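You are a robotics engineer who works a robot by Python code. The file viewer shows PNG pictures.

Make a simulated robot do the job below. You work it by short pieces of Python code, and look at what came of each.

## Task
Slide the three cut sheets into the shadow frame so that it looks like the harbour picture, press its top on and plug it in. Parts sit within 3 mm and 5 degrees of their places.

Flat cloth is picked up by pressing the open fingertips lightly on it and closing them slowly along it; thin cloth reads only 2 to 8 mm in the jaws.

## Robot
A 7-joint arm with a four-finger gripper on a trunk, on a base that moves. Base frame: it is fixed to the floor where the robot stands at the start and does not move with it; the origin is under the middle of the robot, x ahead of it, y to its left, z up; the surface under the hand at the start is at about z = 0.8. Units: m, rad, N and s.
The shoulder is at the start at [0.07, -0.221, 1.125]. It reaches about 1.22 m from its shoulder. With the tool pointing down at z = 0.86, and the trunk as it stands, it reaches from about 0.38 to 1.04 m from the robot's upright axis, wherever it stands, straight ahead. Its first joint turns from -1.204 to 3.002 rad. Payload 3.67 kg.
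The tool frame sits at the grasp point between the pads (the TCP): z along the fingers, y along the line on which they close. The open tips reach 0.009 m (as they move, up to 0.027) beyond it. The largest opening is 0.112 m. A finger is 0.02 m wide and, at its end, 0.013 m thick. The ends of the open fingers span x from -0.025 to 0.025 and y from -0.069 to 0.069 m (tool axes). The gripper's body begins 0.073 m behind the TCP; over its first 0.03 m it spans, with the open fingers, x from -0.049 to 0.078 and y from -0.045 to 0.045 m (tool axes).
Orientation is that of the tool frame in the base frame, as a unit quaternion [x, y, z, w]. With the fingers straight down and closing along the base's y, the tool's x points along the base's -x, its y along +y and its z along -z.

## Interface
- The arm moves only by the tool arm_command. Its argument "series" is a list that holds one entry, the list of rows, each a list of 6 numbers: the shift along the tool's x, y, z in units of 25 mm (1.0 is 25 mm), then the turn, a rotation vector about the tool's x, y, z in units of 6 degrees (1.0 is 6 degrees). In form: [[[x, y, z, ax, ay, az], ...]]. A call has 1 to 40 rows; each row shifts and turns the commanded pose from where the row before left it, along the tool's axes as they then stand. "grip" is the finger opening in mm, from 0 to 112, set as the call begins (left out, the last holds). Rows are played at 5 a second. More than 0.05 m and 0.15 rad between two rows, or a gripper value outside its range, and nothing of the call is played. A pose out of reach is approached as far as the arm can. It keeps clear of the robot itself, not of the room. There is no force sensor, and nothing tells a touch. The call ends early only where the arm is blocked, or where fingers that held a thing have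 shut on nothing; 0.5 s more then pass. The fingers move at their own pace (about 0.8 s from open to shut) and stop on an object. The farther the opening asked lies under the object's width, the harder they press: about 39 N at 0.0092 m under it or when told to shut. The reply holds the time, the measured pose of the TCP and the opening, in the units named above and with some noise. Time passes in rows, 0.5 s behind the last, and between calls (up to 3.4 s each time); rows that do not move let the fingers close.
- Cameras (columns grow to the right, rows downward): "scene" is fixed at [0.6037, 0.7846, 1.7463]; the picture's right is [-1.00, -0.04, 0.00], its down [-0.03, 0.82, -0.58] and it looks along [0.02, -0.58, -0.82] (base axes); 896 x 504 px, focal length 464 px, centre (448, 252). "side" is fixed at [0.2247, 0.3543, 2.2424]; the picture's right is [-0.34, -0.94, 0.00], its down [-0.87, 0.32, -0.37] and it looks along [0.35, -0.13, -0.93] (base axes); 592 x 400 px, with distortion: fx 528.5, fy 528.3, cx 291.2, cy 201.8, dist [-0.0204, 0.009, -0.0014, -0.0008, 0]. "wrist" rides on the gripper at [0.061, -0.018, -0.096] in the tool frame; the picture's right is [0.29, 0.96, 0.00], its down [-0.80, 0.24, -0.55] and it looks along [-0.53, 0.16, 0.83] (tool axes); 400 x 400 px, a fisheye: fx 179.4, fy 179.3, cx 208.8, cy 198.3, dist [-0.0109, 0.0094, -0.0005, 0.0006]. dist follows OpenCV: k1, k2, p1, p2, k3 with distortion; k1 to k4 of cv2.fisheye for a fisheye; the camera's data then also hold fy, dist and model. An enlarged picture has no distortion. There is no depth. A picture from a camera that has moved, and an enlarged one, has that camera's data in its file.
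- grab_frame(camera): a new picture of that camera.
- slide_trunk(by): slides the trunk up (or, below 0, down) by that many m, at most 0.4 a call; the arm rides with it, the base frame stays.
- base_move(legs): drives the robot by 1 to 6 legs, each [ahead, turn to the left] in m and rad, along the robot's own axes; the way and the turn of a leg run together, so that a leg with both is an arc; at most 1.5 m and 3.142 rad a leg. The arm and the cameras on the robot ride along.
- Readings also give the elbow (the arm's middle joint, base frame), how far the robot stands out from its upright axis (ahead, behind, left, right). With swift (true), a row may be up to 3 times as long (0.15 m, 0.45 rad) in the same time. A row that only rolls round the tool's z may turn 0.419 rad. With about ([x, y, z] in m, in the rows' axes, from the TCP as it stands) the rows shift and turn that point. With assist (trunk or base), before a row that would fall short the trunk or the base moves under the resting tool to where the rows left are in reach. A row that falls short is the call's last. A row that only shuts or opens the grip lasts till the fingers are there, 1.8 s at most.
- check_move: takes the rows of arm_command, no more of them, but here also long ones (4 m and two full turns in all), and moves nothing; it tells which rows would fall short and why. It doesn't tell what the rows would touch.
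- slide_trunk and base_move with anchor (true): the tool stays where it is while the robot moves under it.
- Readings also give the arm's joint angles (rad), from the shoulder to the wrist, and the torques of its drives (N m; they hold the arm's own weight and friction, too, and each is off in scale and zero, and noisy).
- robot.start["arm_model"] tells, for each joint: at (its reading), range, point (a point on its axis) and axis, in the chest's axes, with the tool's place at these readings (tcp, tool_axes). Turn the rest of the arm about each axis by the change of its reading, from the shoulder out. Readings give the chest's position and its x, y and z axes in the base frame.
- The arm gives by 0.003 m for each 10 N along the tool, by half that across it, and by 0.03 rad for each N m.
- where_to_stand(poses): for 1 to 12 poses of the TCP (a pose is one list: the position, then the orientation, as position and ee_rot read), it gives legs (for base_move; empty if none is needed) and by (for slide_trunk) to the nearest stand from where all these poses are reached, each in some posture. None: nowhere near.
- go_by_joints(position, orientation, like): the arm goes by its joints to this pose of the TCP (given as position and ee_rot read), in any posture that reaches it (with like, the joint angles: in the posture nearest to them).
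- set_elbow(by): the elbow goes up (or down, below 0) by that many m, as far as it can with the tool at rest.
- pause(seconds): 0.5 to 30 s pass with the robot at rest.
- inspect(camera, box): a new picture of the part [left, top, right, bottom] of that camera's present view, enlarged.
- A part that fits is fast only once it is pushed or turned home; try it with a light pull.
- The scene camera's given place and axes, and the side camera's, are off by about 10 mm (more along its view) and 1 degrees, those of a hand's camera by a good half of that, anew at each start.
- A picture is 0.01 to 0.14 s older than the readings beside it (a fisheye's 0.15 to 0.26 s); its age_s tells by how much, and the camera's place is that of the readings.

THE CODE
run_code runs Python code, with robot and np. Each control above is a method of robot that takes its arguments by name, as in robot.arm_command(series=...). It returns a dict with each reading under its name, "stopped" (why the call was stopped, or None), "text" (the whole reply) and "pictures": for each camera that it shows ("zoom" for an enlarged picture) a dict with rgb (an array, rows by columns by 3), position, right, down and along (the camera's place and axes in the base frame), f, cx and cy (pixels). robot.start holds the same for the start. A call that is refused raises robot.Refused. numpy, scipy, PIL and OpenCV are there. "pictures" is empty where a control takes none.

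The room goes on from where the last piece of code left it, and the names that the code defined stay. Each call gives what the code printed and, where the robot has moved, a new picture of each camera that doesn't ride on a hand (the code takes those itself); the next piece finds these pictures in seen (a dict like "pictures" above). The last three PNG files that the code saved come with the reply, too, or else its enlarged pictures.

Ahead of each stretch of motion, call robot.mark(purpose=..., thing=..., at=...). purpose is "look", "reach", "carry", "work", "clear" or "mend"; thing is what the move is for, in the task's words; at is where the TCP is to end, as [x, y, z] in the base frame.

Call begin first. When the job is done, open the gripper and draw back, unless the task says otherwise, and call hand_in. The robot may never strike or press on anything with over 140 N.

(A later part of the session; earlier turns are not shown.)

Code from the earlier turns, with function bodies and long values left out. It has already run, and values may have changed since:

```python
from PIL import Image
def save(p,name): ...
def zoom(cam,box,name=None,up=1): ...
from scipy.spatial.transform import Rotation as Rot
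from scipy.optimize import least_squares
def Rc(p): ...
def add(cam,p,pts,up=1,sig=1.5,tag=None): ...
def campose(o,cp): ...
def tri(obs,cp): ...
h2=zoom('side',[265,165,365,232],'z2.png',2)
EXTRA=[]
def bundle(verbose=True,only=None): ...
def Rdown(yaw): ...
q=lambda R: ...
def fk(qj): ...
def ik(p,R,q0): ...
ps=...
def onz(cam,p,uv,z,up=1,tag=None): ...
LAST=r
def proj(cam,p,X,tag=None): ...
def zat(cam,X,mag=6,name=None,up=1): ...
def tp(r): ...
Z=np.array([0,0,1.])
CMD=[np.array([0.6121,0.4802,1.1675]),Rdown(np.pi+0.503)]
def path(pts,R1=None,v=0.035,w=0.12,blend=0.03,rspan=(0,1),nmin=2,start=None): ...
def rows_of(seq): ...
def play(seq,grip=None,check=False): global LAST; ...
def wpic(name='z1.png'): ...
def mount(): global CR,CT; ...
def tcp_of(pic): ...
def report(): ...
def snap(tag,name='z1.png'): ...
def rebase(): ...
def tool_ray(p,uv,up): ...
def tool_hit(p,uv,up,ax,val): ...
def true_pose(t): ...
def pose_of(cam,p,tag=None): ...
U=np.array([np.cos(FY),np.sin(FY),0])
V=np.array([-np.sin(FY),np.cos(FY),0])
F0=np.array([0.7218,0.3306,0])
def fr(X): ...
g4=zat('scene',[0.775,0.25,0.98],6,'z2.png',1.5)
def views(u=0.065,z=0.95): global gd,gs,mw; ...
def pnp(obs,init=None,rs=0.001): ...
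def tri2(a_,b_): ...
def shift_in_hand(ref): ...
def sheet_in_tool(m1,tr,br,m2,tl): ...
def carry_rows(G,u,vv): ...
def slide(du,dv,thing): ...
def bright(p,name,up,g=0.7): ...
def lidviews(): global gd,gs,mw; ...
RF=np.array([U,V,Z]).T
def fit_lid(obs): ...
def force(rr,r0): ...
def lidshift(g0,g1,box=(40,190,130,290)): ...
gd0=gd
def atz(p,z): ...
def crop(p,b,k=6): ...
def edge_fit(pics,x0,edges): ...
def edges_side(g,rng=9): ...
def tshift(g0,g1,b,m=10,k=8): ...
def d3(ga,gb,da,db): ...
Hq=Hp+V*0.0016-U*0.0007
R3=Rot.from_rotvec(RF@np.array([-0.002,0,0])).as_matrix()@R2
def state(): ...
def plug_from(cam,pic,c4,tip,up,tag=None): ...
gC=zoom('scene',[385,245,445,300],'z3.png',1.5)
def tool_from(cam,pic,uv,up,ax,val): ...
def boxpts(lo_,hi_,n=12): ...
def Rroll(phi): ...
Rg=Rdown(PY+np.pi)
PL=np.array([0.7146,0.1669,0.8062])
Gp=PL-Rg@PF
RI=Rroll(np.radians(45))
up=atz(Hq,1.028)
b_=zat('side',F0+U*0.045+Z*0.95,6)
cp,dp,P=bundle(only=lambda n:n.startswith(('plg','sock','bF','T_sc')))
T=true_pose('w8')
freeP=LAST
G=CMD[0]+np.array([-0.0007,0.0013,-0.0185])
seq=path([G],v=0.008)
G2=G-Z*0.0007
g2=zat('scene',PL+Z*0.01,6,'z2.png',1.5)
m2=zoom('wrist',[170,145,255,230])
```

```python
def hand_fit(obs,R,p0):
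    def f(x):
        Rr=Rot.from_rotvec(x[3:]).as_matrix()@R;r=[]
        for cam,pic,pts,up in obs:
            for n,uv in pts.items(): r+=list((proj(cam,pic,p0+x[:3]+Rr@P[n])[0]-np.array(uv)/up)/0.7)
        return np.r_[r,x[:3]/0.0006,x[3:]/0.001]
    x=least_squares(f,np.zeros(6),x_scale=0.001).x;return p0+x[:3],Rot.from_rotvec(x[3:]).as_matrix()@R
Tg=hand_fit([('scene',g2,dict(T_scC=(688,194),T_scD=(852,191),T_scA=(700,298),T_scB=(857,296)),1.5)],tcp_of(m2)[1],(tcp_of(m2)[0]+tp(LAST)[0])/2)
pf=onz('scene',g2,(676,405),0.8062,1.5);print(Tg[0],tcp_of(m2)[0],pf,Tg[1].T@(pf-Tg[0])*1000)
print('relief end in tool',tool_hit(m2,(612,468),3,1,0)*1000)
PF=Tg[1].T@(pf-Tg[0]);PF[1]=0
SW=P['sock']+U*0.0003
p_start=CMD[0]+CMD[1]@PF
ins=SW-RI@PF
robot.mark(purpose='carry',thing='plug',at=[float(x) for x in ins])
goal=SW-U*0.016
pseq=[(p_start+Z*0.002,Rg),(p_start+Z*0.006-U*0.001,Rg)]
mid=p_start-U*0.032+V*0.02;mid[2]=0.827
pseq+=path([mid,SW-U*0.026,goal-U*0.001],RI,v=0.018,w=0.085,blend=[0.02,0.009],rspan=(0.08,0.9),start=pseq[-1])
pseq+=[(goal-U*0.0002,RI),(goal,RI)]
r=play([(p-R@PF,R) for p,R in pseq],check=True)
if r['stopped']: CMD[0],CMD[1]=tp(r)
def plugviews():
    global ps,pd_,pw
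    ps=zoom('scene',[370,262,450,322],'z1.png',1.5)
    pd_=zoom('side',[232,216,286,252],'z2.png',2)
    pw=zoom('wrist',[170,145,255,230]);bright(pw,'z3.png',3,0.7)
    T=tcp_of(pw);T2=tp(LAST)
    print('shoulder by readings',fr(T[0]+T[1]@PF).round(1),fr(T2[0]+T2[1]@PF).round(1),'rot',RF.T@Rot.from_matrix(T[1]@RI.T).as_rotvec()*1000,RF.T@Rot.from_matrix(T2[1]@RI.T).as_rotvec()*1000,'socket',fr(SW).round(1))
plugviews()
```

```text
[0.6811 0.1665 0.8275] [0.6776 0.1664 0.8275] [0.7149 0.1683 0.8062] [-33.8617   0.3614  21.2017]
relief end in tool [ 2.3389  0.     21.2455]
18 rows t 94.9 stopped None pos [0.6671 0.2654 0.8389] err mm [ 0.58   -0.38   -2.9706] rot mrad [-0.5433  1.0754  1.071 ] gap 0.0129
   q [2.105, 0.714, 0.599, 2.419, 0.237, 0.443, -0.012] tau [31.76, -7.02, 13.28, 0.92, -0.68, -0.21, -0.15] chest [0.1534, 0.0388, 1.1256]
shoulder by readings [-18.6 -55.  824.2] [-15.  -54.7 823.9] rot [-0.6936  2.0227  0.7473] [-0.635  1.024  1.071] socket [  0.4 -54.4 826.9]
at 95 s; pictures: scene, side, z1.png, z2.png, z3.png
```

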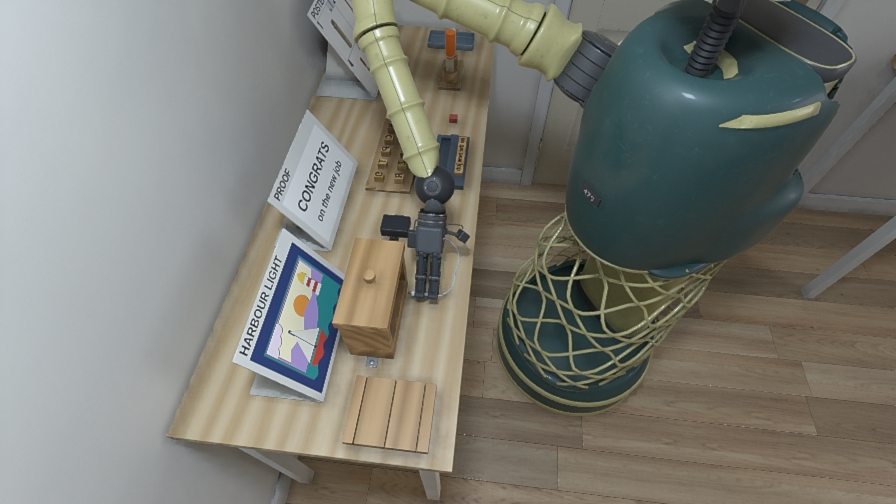

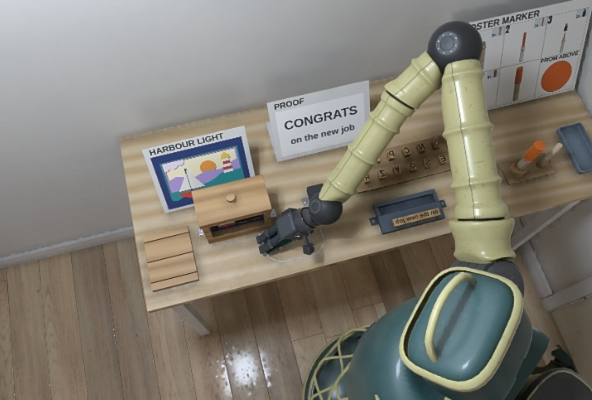

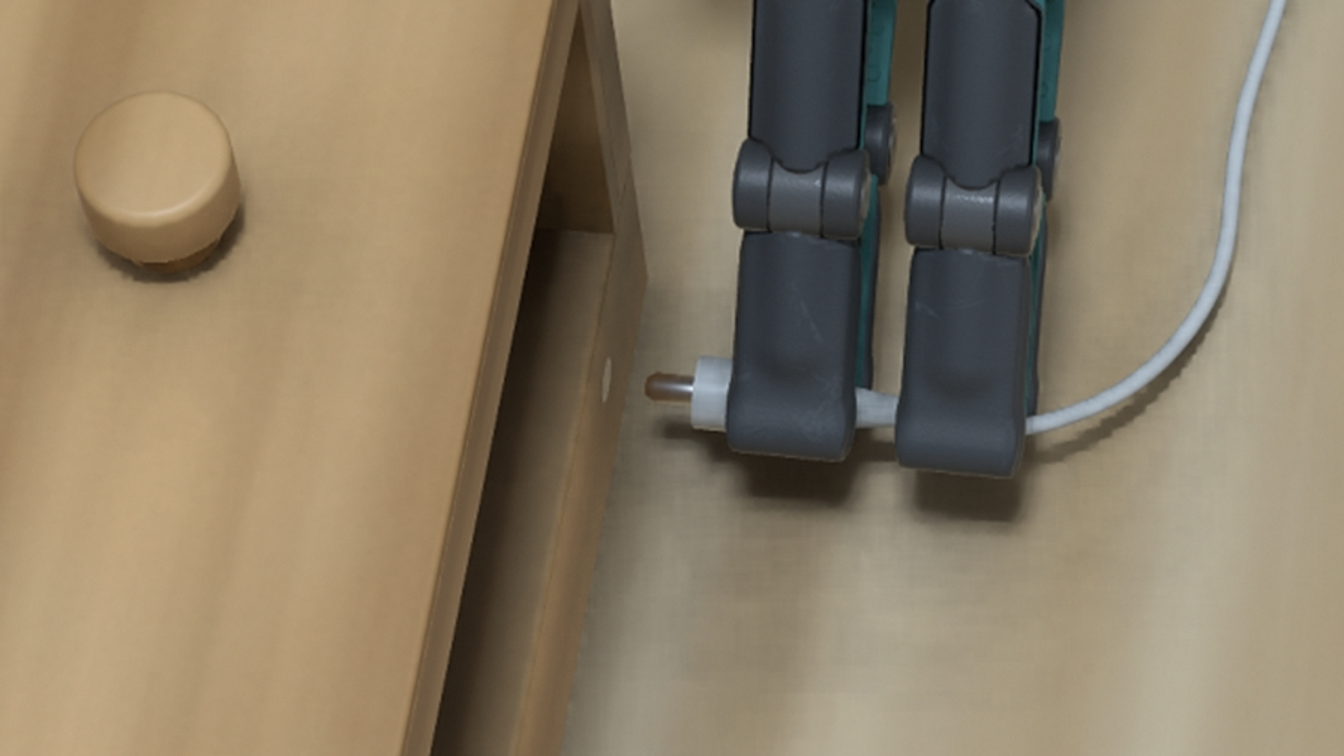

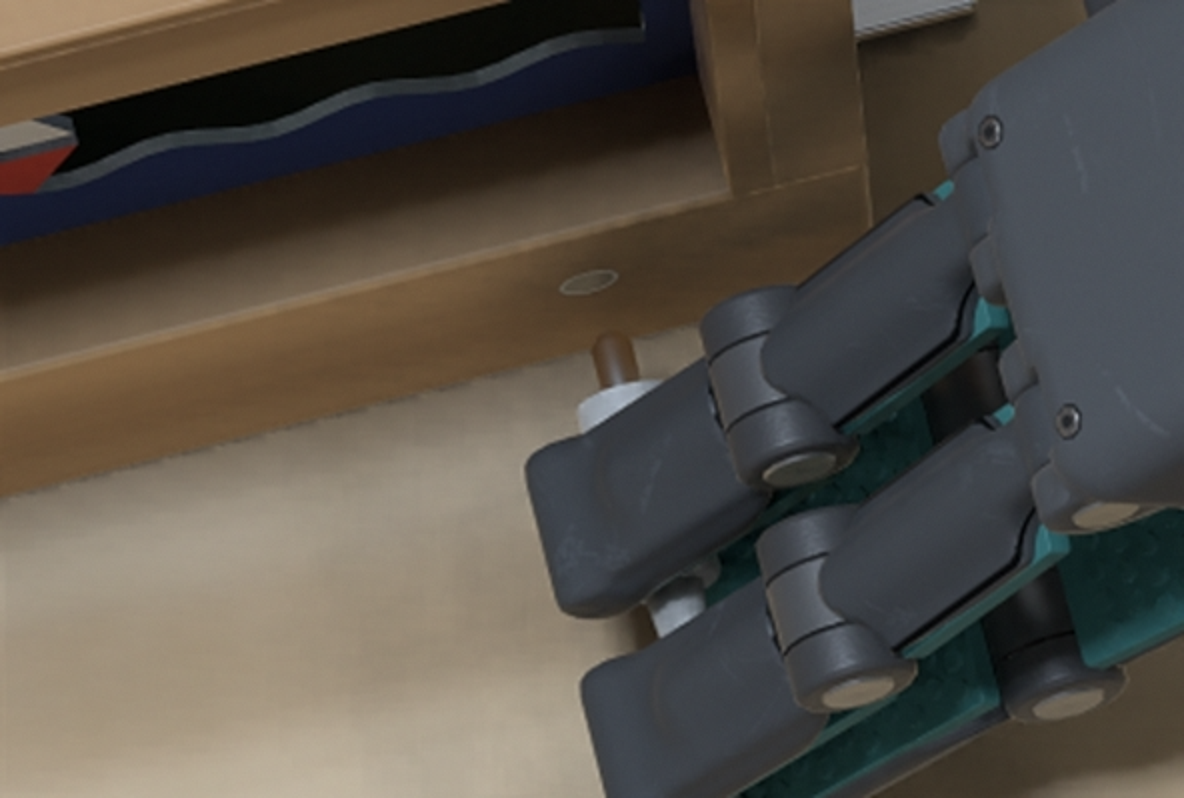

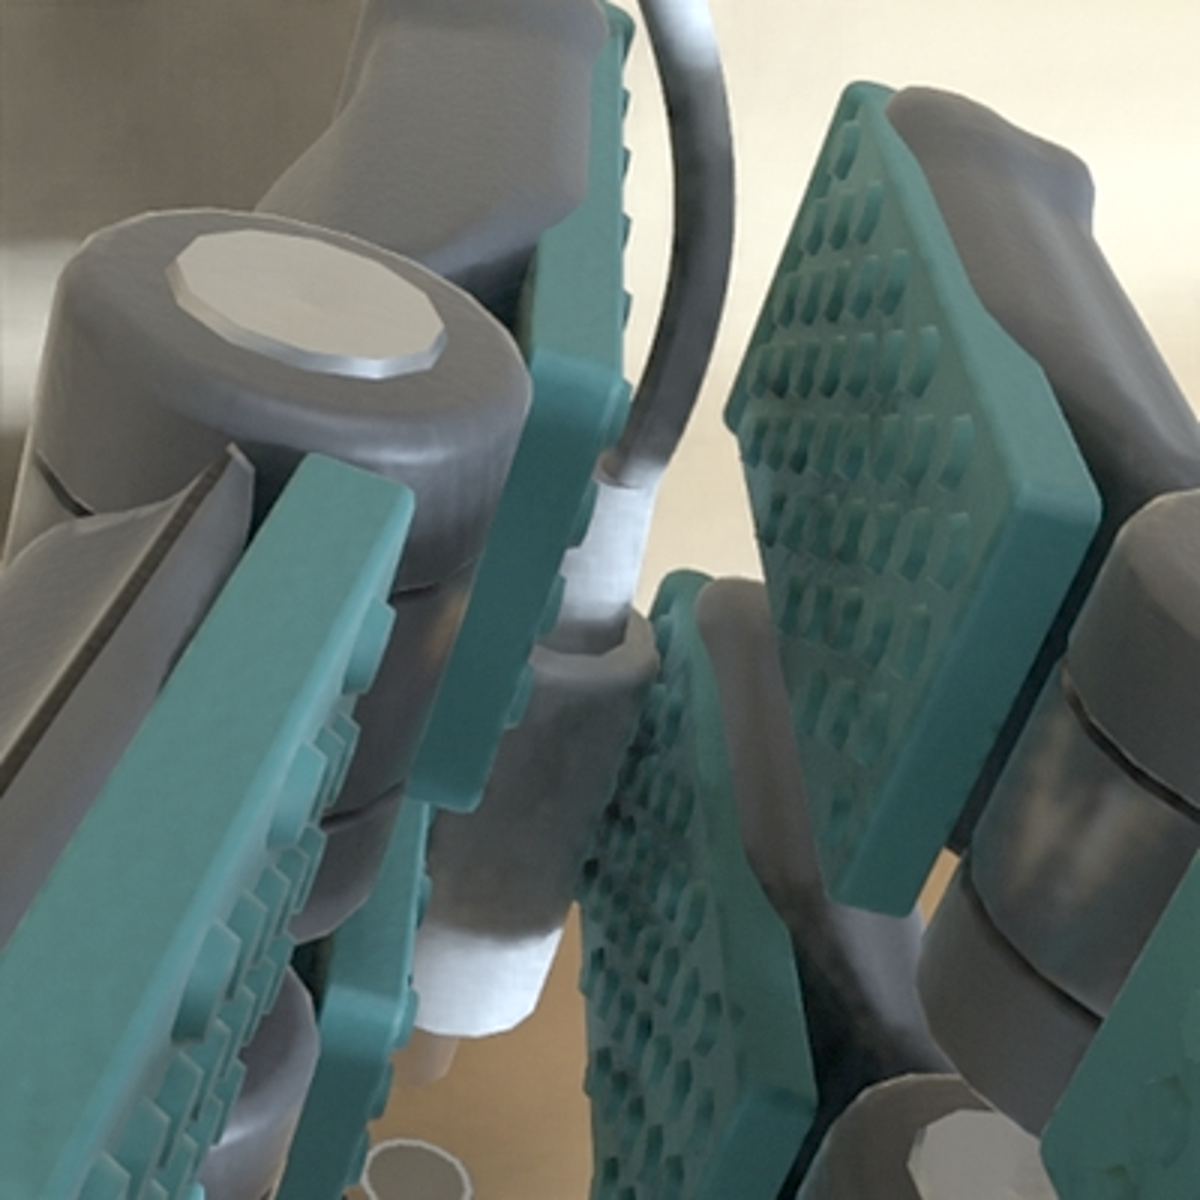

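```python
so=tri2(('scene',ps,(606,379),1.5),('side',pd_,(589,282),2));ti=tri2(('scene',ps,(646,385),1.5),('side',pd_,(610,336),2))
print('socket',fr(so),'tip',fr(ti))
pw2=zoom('wrist',[168,190,235,257]);bright(pw2,'z3.png',3,0.7)
Image.fromarray(crop(ps,(385,215,505,300),10)).save('z1.png');Image.fromarray(crop(pd_,(255,120,365,225),9)).save('z2.png')
print(ps['f'],pd_['f'])
```

```text
socket [  0.0196 -54.4342 827.0119] tip [ -6.885  -55.4267 824.3846]
3897.0 5790.8
at 95 s; pictures: z3.png, z1.png, z2.png
```

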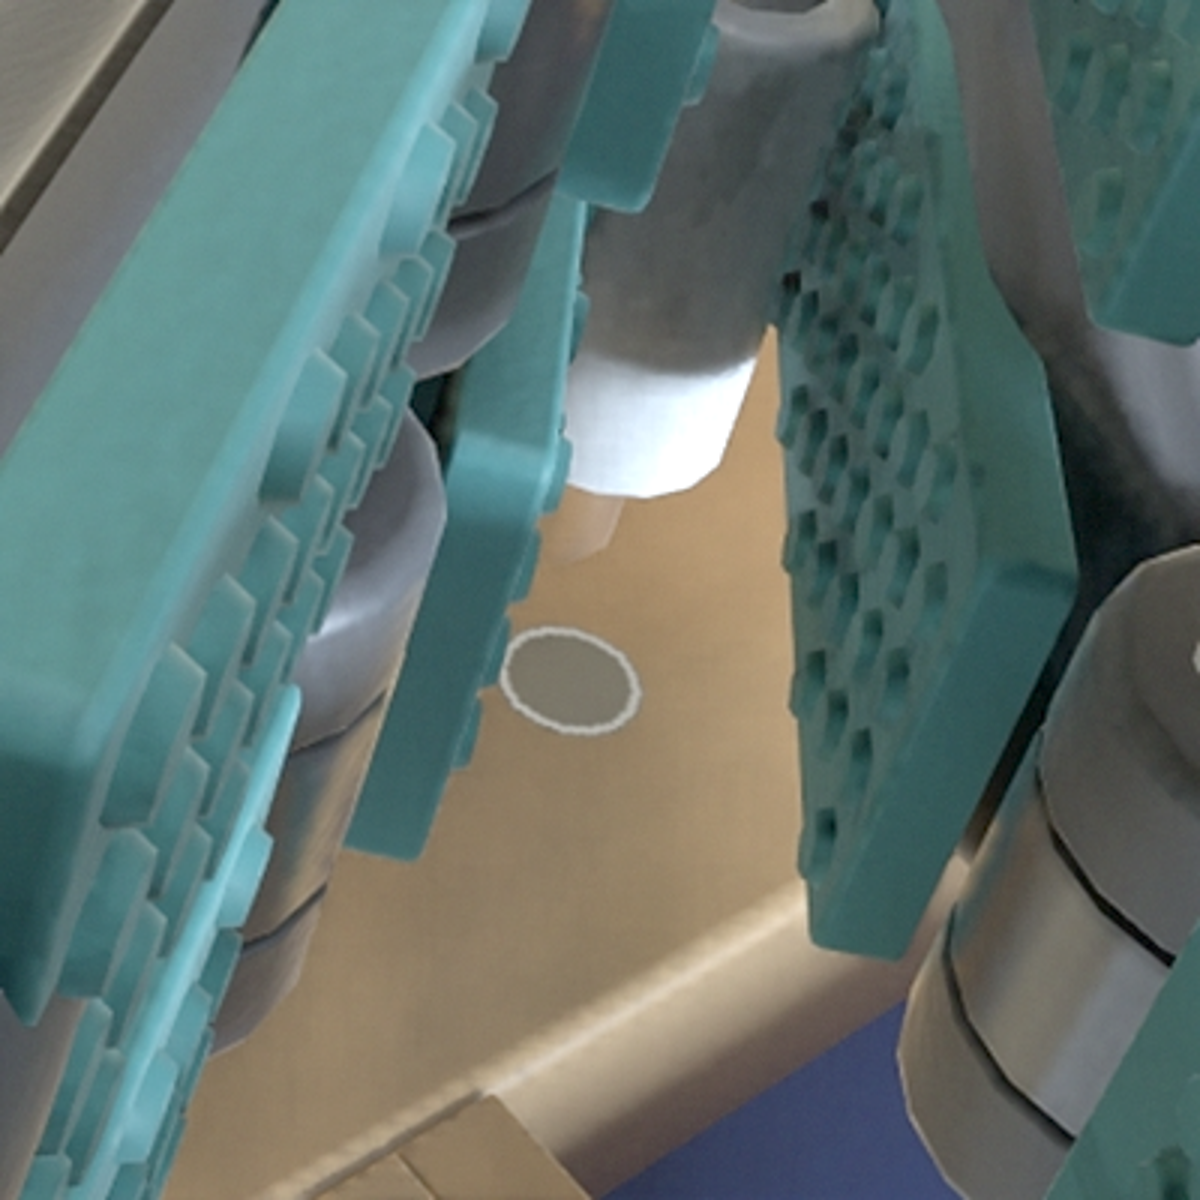

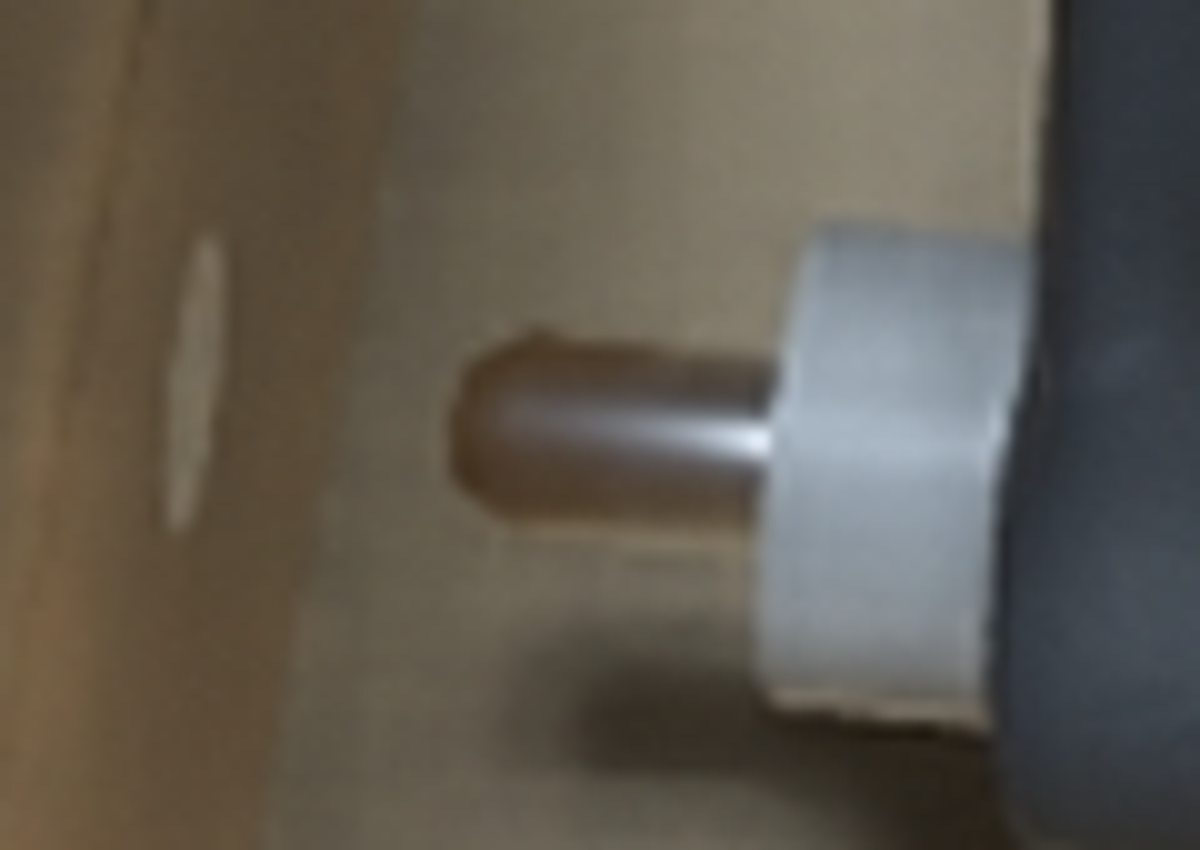

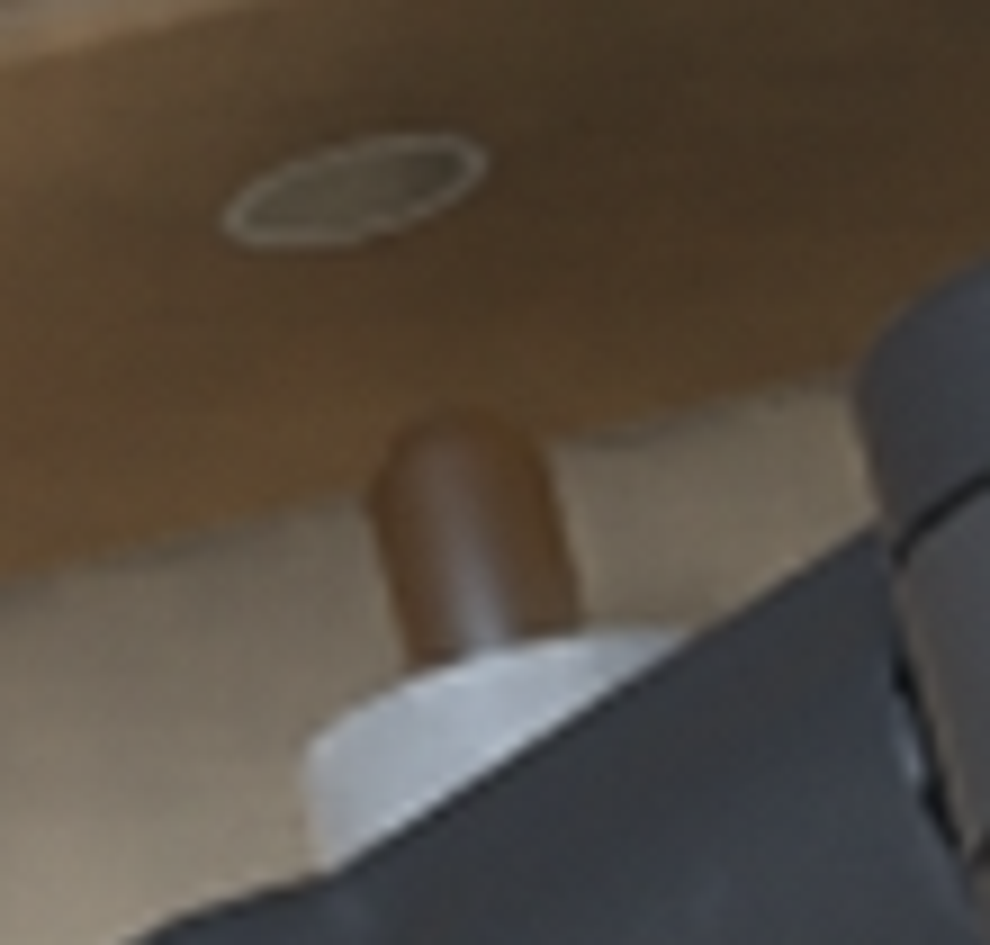

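```python
so=tri2(('scene',ps,(404.5,253.3),1),('side',pd_,(255+355/9,120+191/9),1));pa=tri2(('scene',ps,(438,257.7),1),('side',pd_,(255+459/9,120+485/9),1))
print(fr(so),fr(pa))
for xx in (-0.0493,-0.0498,-0.0503):
    s_t=tool_hit(pw2,(570,680),3,0,xx);print('socket in tool',s_t*1000,'needed move (u,v,z)',RF.T@RI@(s_t-PF)*1000)
A1=CMD[0]+V*0.001+Z*0.0027+U*0.0055
r=play([(CMD[0]+V*0.0006+Z*0.0017+U*0.0015,RI),(A1-U*0.0015,RI),(A1-U*0.0002,RI),(A1,RI)])
def plugviews():
    global ps,pd_,pw
    ps=zoom('scene',[370,262,450,322]);pd_=zoom('side',[232,216,286,252])
    pw=zoom('wrist',[168,190,235,257]);bright(pw,'z3.png',3,0.7)
    Image.fromarray(crop(ps,(385,215,505,300),10)).save('z1.png');Image.fromarray(crop(pd_,(255,120,365,225),9)).save('z2.png')
    T=tcp_of(pw);T2=tp(LAST)
    print('shoulder by readings',fr(T[0]+T[1]@PF).round(1),fr(T2[0]+T2[1]@PF).round(1),'cmd',fr(CMD[0]+CMD[1]@PF).round(1),'rot',RF.T@Rot.from_matrix(T[1]@RI.T).as_rotvec()*1000)
plugviews()
```

```text
[ -0.0479 -54.3868 826.8412] [ -8.7912 -55.2379 824.7183]
socket in tool [-49.3      3.0202  19.0587] needed move (u,v,z) [15.4383  0.6203  3.6509]
socket in tool [-49.8      3.1285  19.5939] needed move (u,v,z) [15.9383  1.0753  3.349 ]
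socket in tool [-50.3      3.2368  20.1291] needed move (u,v,z) [16.4383  1.5304  3.0472]
4 rows t 96.1 stopped None pos [0.6735 0.2654 0.8435] err mm [ 1.4138 -0.8968 -1.0706] rot mrad [-3.0386  3.7983  0.0367] gap 0.0129
   q [2.119, 0.714, 0.59, 2.409, 0.246, 0.422, -0.014] tau [33.04, -6.58, 13.73, 0.74, -0.68, -0.15, 0.02] chest [0.1537, 0.0388, 1.1256]
shoulder by readings [-12.  -53.6 826.2] [ -8.6 -54.2 828.3] cmd [-10.1 -53.4 829.6] rot [-1.0237  3.7089  0.1808]
at 96 s; pictures: scene, side, z3.png, z1.png, z2.png
```

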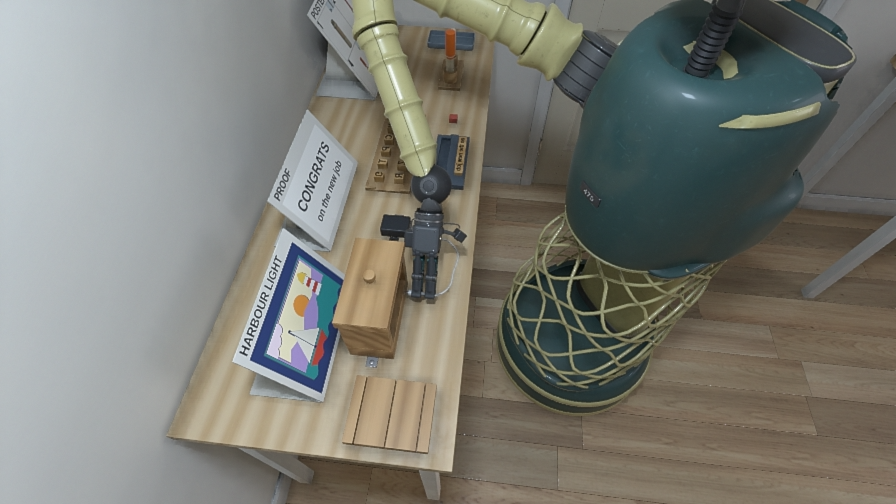

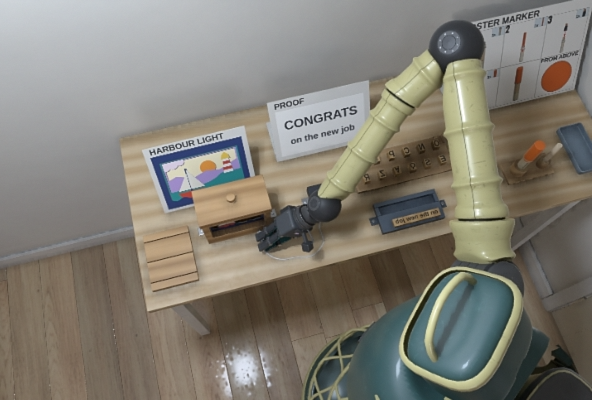

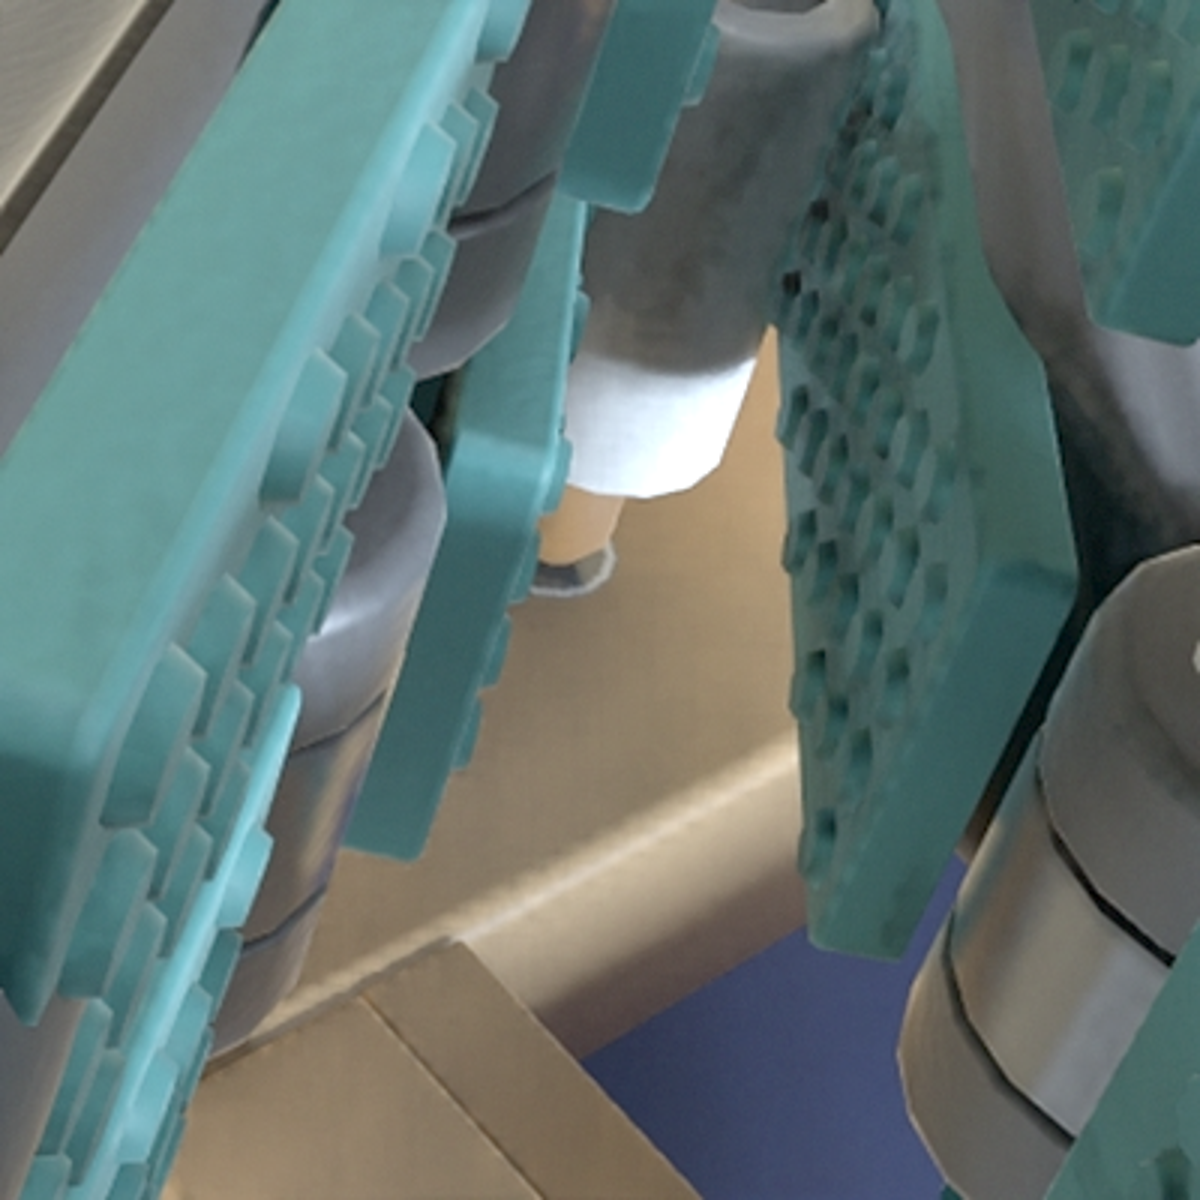

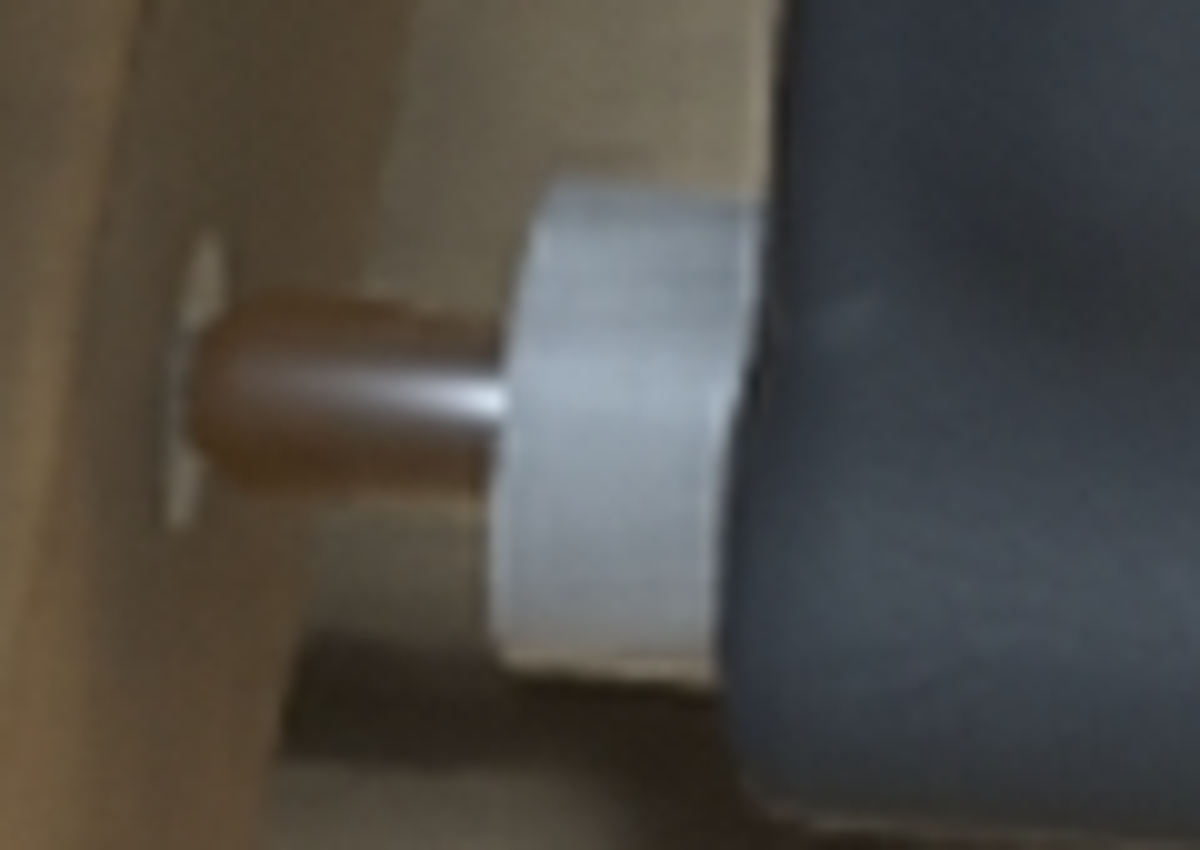

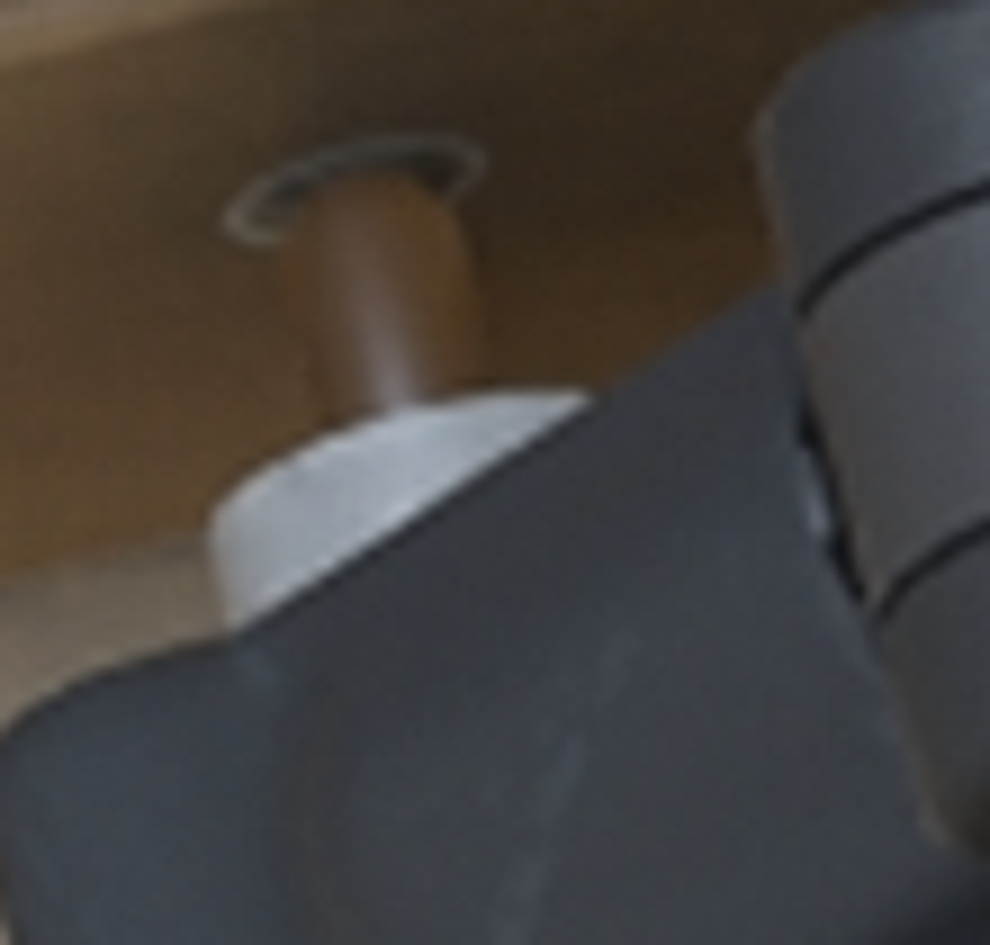

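```python
freeI=LAST;ps0,pd0,pw0=ps,pd_,pw
def pstate():
    a_=zoom('scene',[370,262,450,322]);b_=zoom('side',[232,216,286,252]);c_=zoom('wrist',[170,145,255,230])
    X=SW-U*0.025+Z*0.015;s1_=tshift(ps0,a_,(462,245,665,320),m=48,k=5);s2_=tshift(pd0,b_,(285,190,400,340),m=50,k=5)
    J=np.vstack([np.array([(proj(c,p,X+RF@e*0.001)-proj(c,p,X))[0] for e in np.eye(3)]).T for c,p in (('scene',ps0),('side',pd0))])
    d=np.linalg.lstsq(J,np.r_[s1_[:2],s2_[:2]],rcond=None)[0];sl=tshift(pin0,c_,(192,150,222,232),m=25,k=4)
    F=RF.T@force(LAST,freeI)
    print('   >> cmd',(RF.T@(CMD[0]-A1)*1000).round(1),'fingers moved',d.round(2),'plug in hand px',sl.round(2),'force',F.round(1));return d,F,sl
pin0=zoom('wrist',[170,145,255,230])
robot.mark(purpose='work',thing='plug',at=[float(x) for x in A1+U*0.0095])
r=play([(A1+U*d,RI) for d in (0.001,0.0025,0.004)]);d,F,sl=pstate()
if d[0]>2.5 and F[0]<8:
    r=play([(A1+U*d_,RI) for d_ in (0.006,0.008,0.0095,0.0105)]);d,F,sl=pstate()
plugviews()
```

```text
3 rows t 96.8 stopped None pos [0.6759 0.2658 0.8428] err mm [-0.171  -0.1482 -1.7706] rot mrad [-3.0721  3.0341  1.882 ] gap 0.0129
   q [2.121, 0.716, 0.588, 2.403, 0.244, 0.415, -0.017] tau [32.67, -5.98, 13.2, -1.51, -0.58, 0.42, -0.08] chest [0.1533, 0.0387, 1.1256]
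   >> cmd [ 4. -0.  0.] fingers moved [ 2.08 -0.13 -0.08] plug in hand px [0.   0.25 0.99] force [ 2.7  1.7 -2.3]
shoulder by readings [ -9.7 -54.4 826.2] [ -6.3 -53.5 827.7] cmd [ -6.1 -53.4 829.6] rot [-0.1309  4.3552  1.8285]
at 97 s; pictures: scene, side, z3.png, z1.png, z2.png
```

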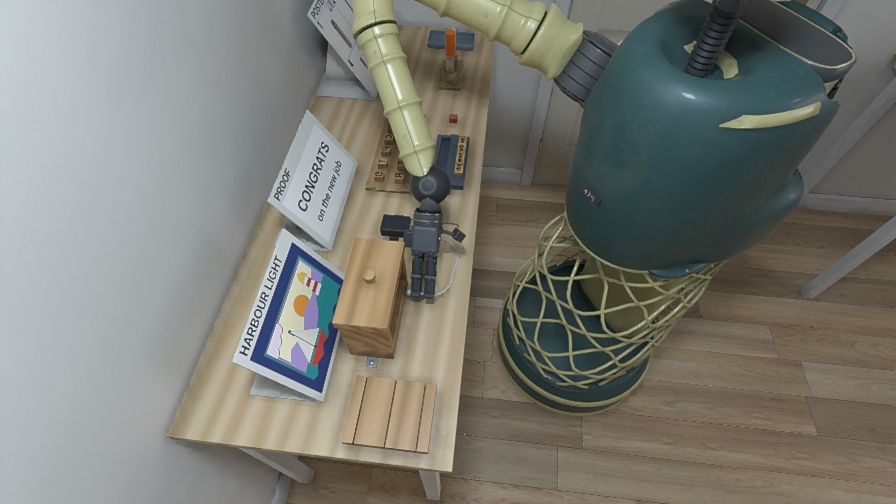

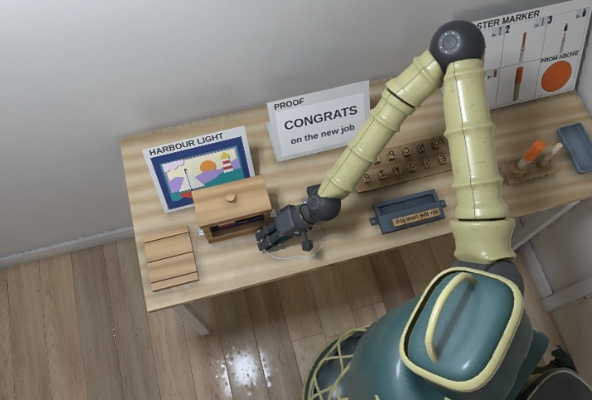

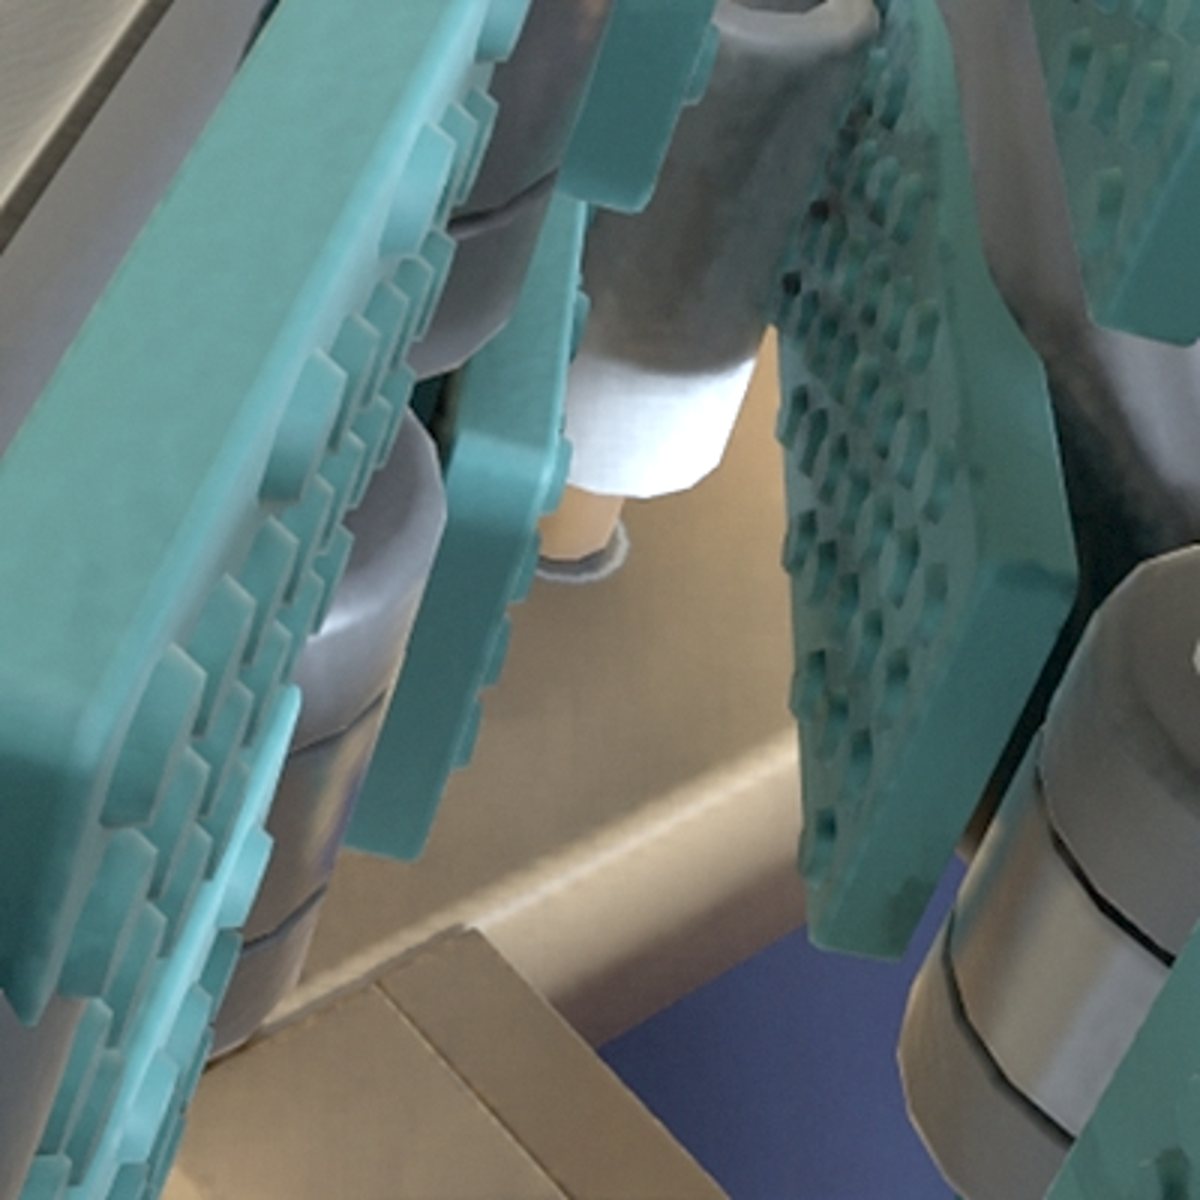

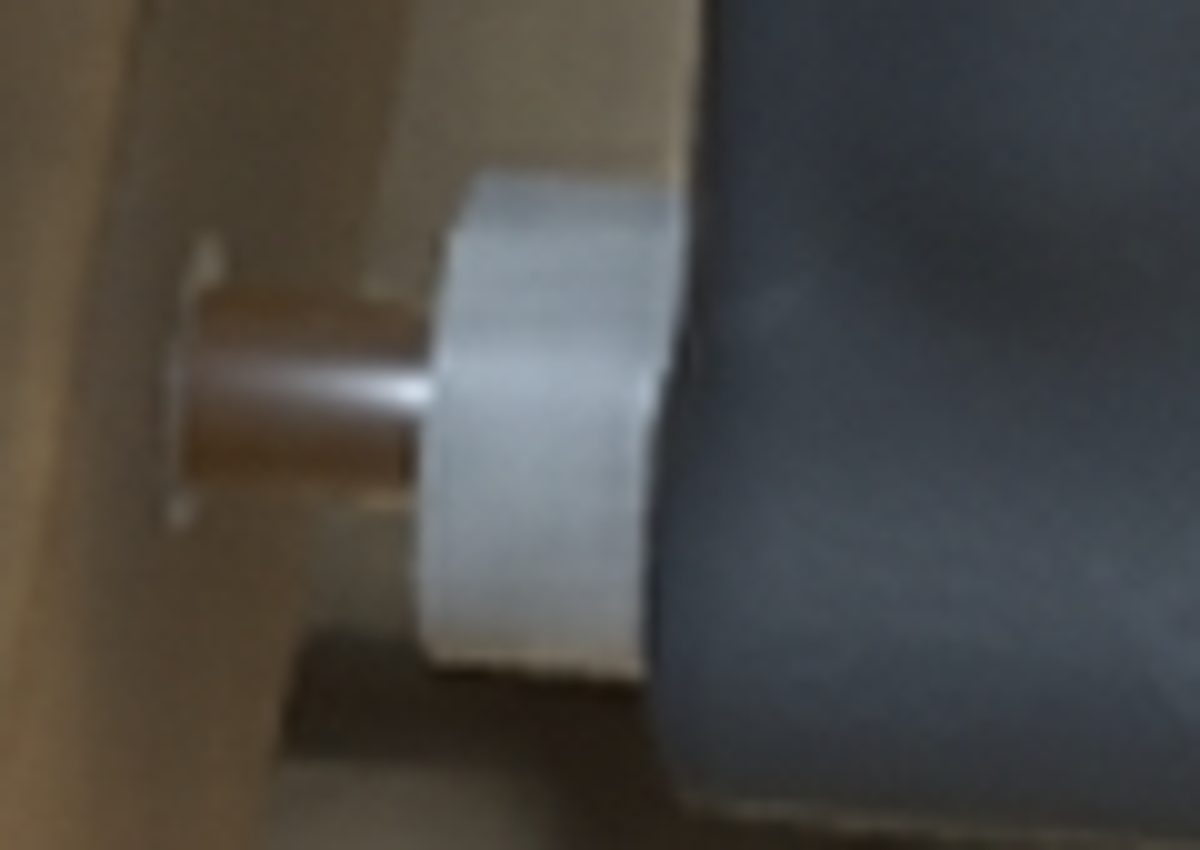

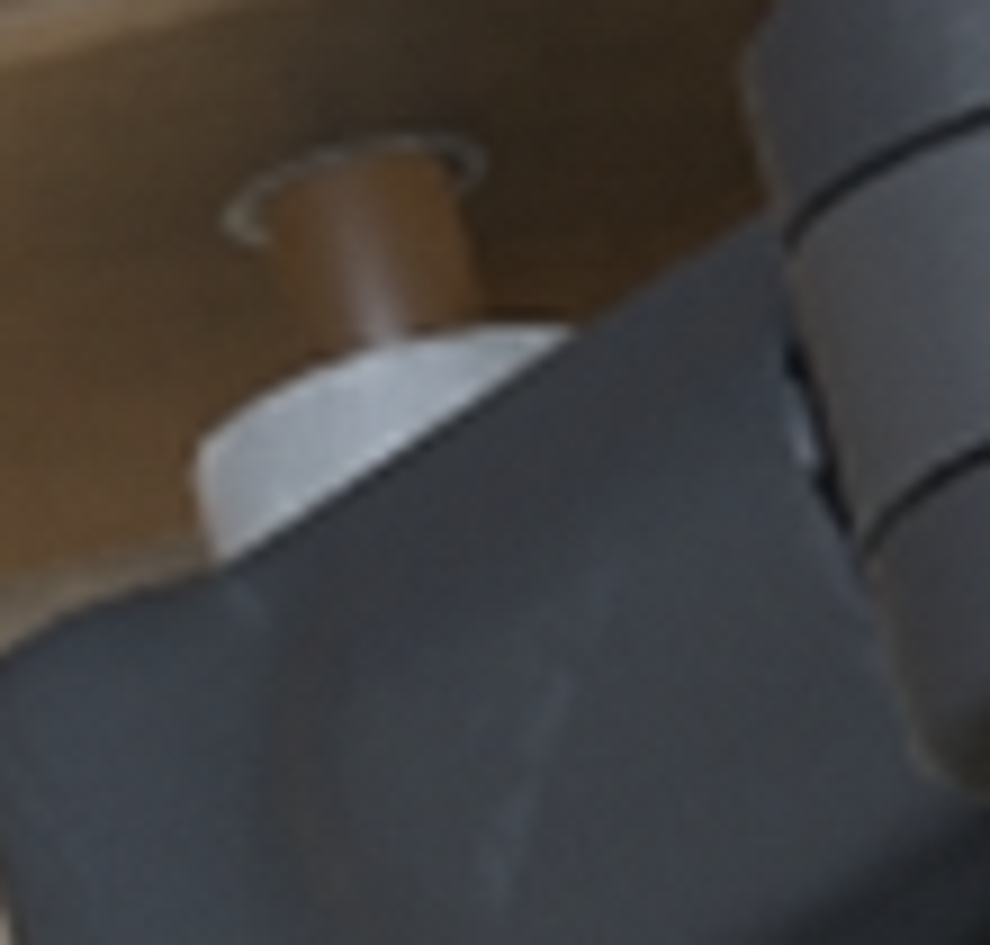

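```python
c=0.004
while c<0.0155:
    r=play([(A1+U*(c+k),RI) for k in (0.001,0.002,0.003)]);c+=0.003
    d,F,sl=pstate()
    if r['stopped'] or F[0]>17 or np.abs(sl[:2]).max()>3 or d[0]>8.7: break
plugviews()
```

```text
3 rows t 97.7 stopped None pos [0.6783 0.2655 0.8429] err mm [-0.7596 -0.1868 -1.6706] rot mrad [-0.2543  7.6965  5.9769] gap 0.0129
   q [2.124, 0.716, 0.583, 2.398, 0.246, 0.403, -0.019] tau [32.99, -5.25, 12.95, -3.44, -0.6, 1.4, -0.1] chest [0.1547, 0.0394, 1.1253]
   >> cmd [7. 0. 0.] fingers moved [ 4.17 -0.22  0.17] plug in hand px [0.   0.25 0.99] force [ 6.4  1.5 -2.3]
3 rows t 98.4 stopped None pos [0.6789 0.2636 0.8426] err mm [-3.1482 -1.8253 -1.9706] rot mrad [-0.3821  4.7681  2.6006] gap 0.0129
   q [2.124, 0.717, 0.583, 2.396, 0.244, 0.401, -0.019] tau [34.25, -3.98, 12.15, -6.14, -0.44, 2.51, -0.08] chest [0.1545, 0.0395, 1.1253]
   >> cmd [10.  0.  0.] fingers moved [ 5.45 -0.11  0.17] plug in hand px [0.   0.25 0.99] force [11.2 -0.3 -1.7]
3 rows t 99.3 stopped None pos [0.6831 0.2639 0.8416] err mm [-1.9368 -1.2638 -2.9706] rot mrad [-0.4962  2.157   3.6822] gap 0.0129
   q [2.126, 0.719, 0.579, 2.391, 0.244, 0.396, -0.021] tau [34.2, -4.87, 11.81, -5.18, -0.49, 1.9, -0.02] chest [0.1547, 0.0395, 1.1253]
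   >> cmd [13. -0.  0.] fingers moved [ 9.71 -0.13 -0.01] plug in hand px [-0.25  0.25  0.96] force [ 9.   0.2 -2.4]
shoulder by readings [ -2.7 -54.1 826.5] [  1.  -54.7 826.5] cmd [  2.9 -53.4 829.6] rot [0.1504 3.9521 2.1571]
at 99 s; pictures: scene, side, z3.png, z1.png, z2.png
```

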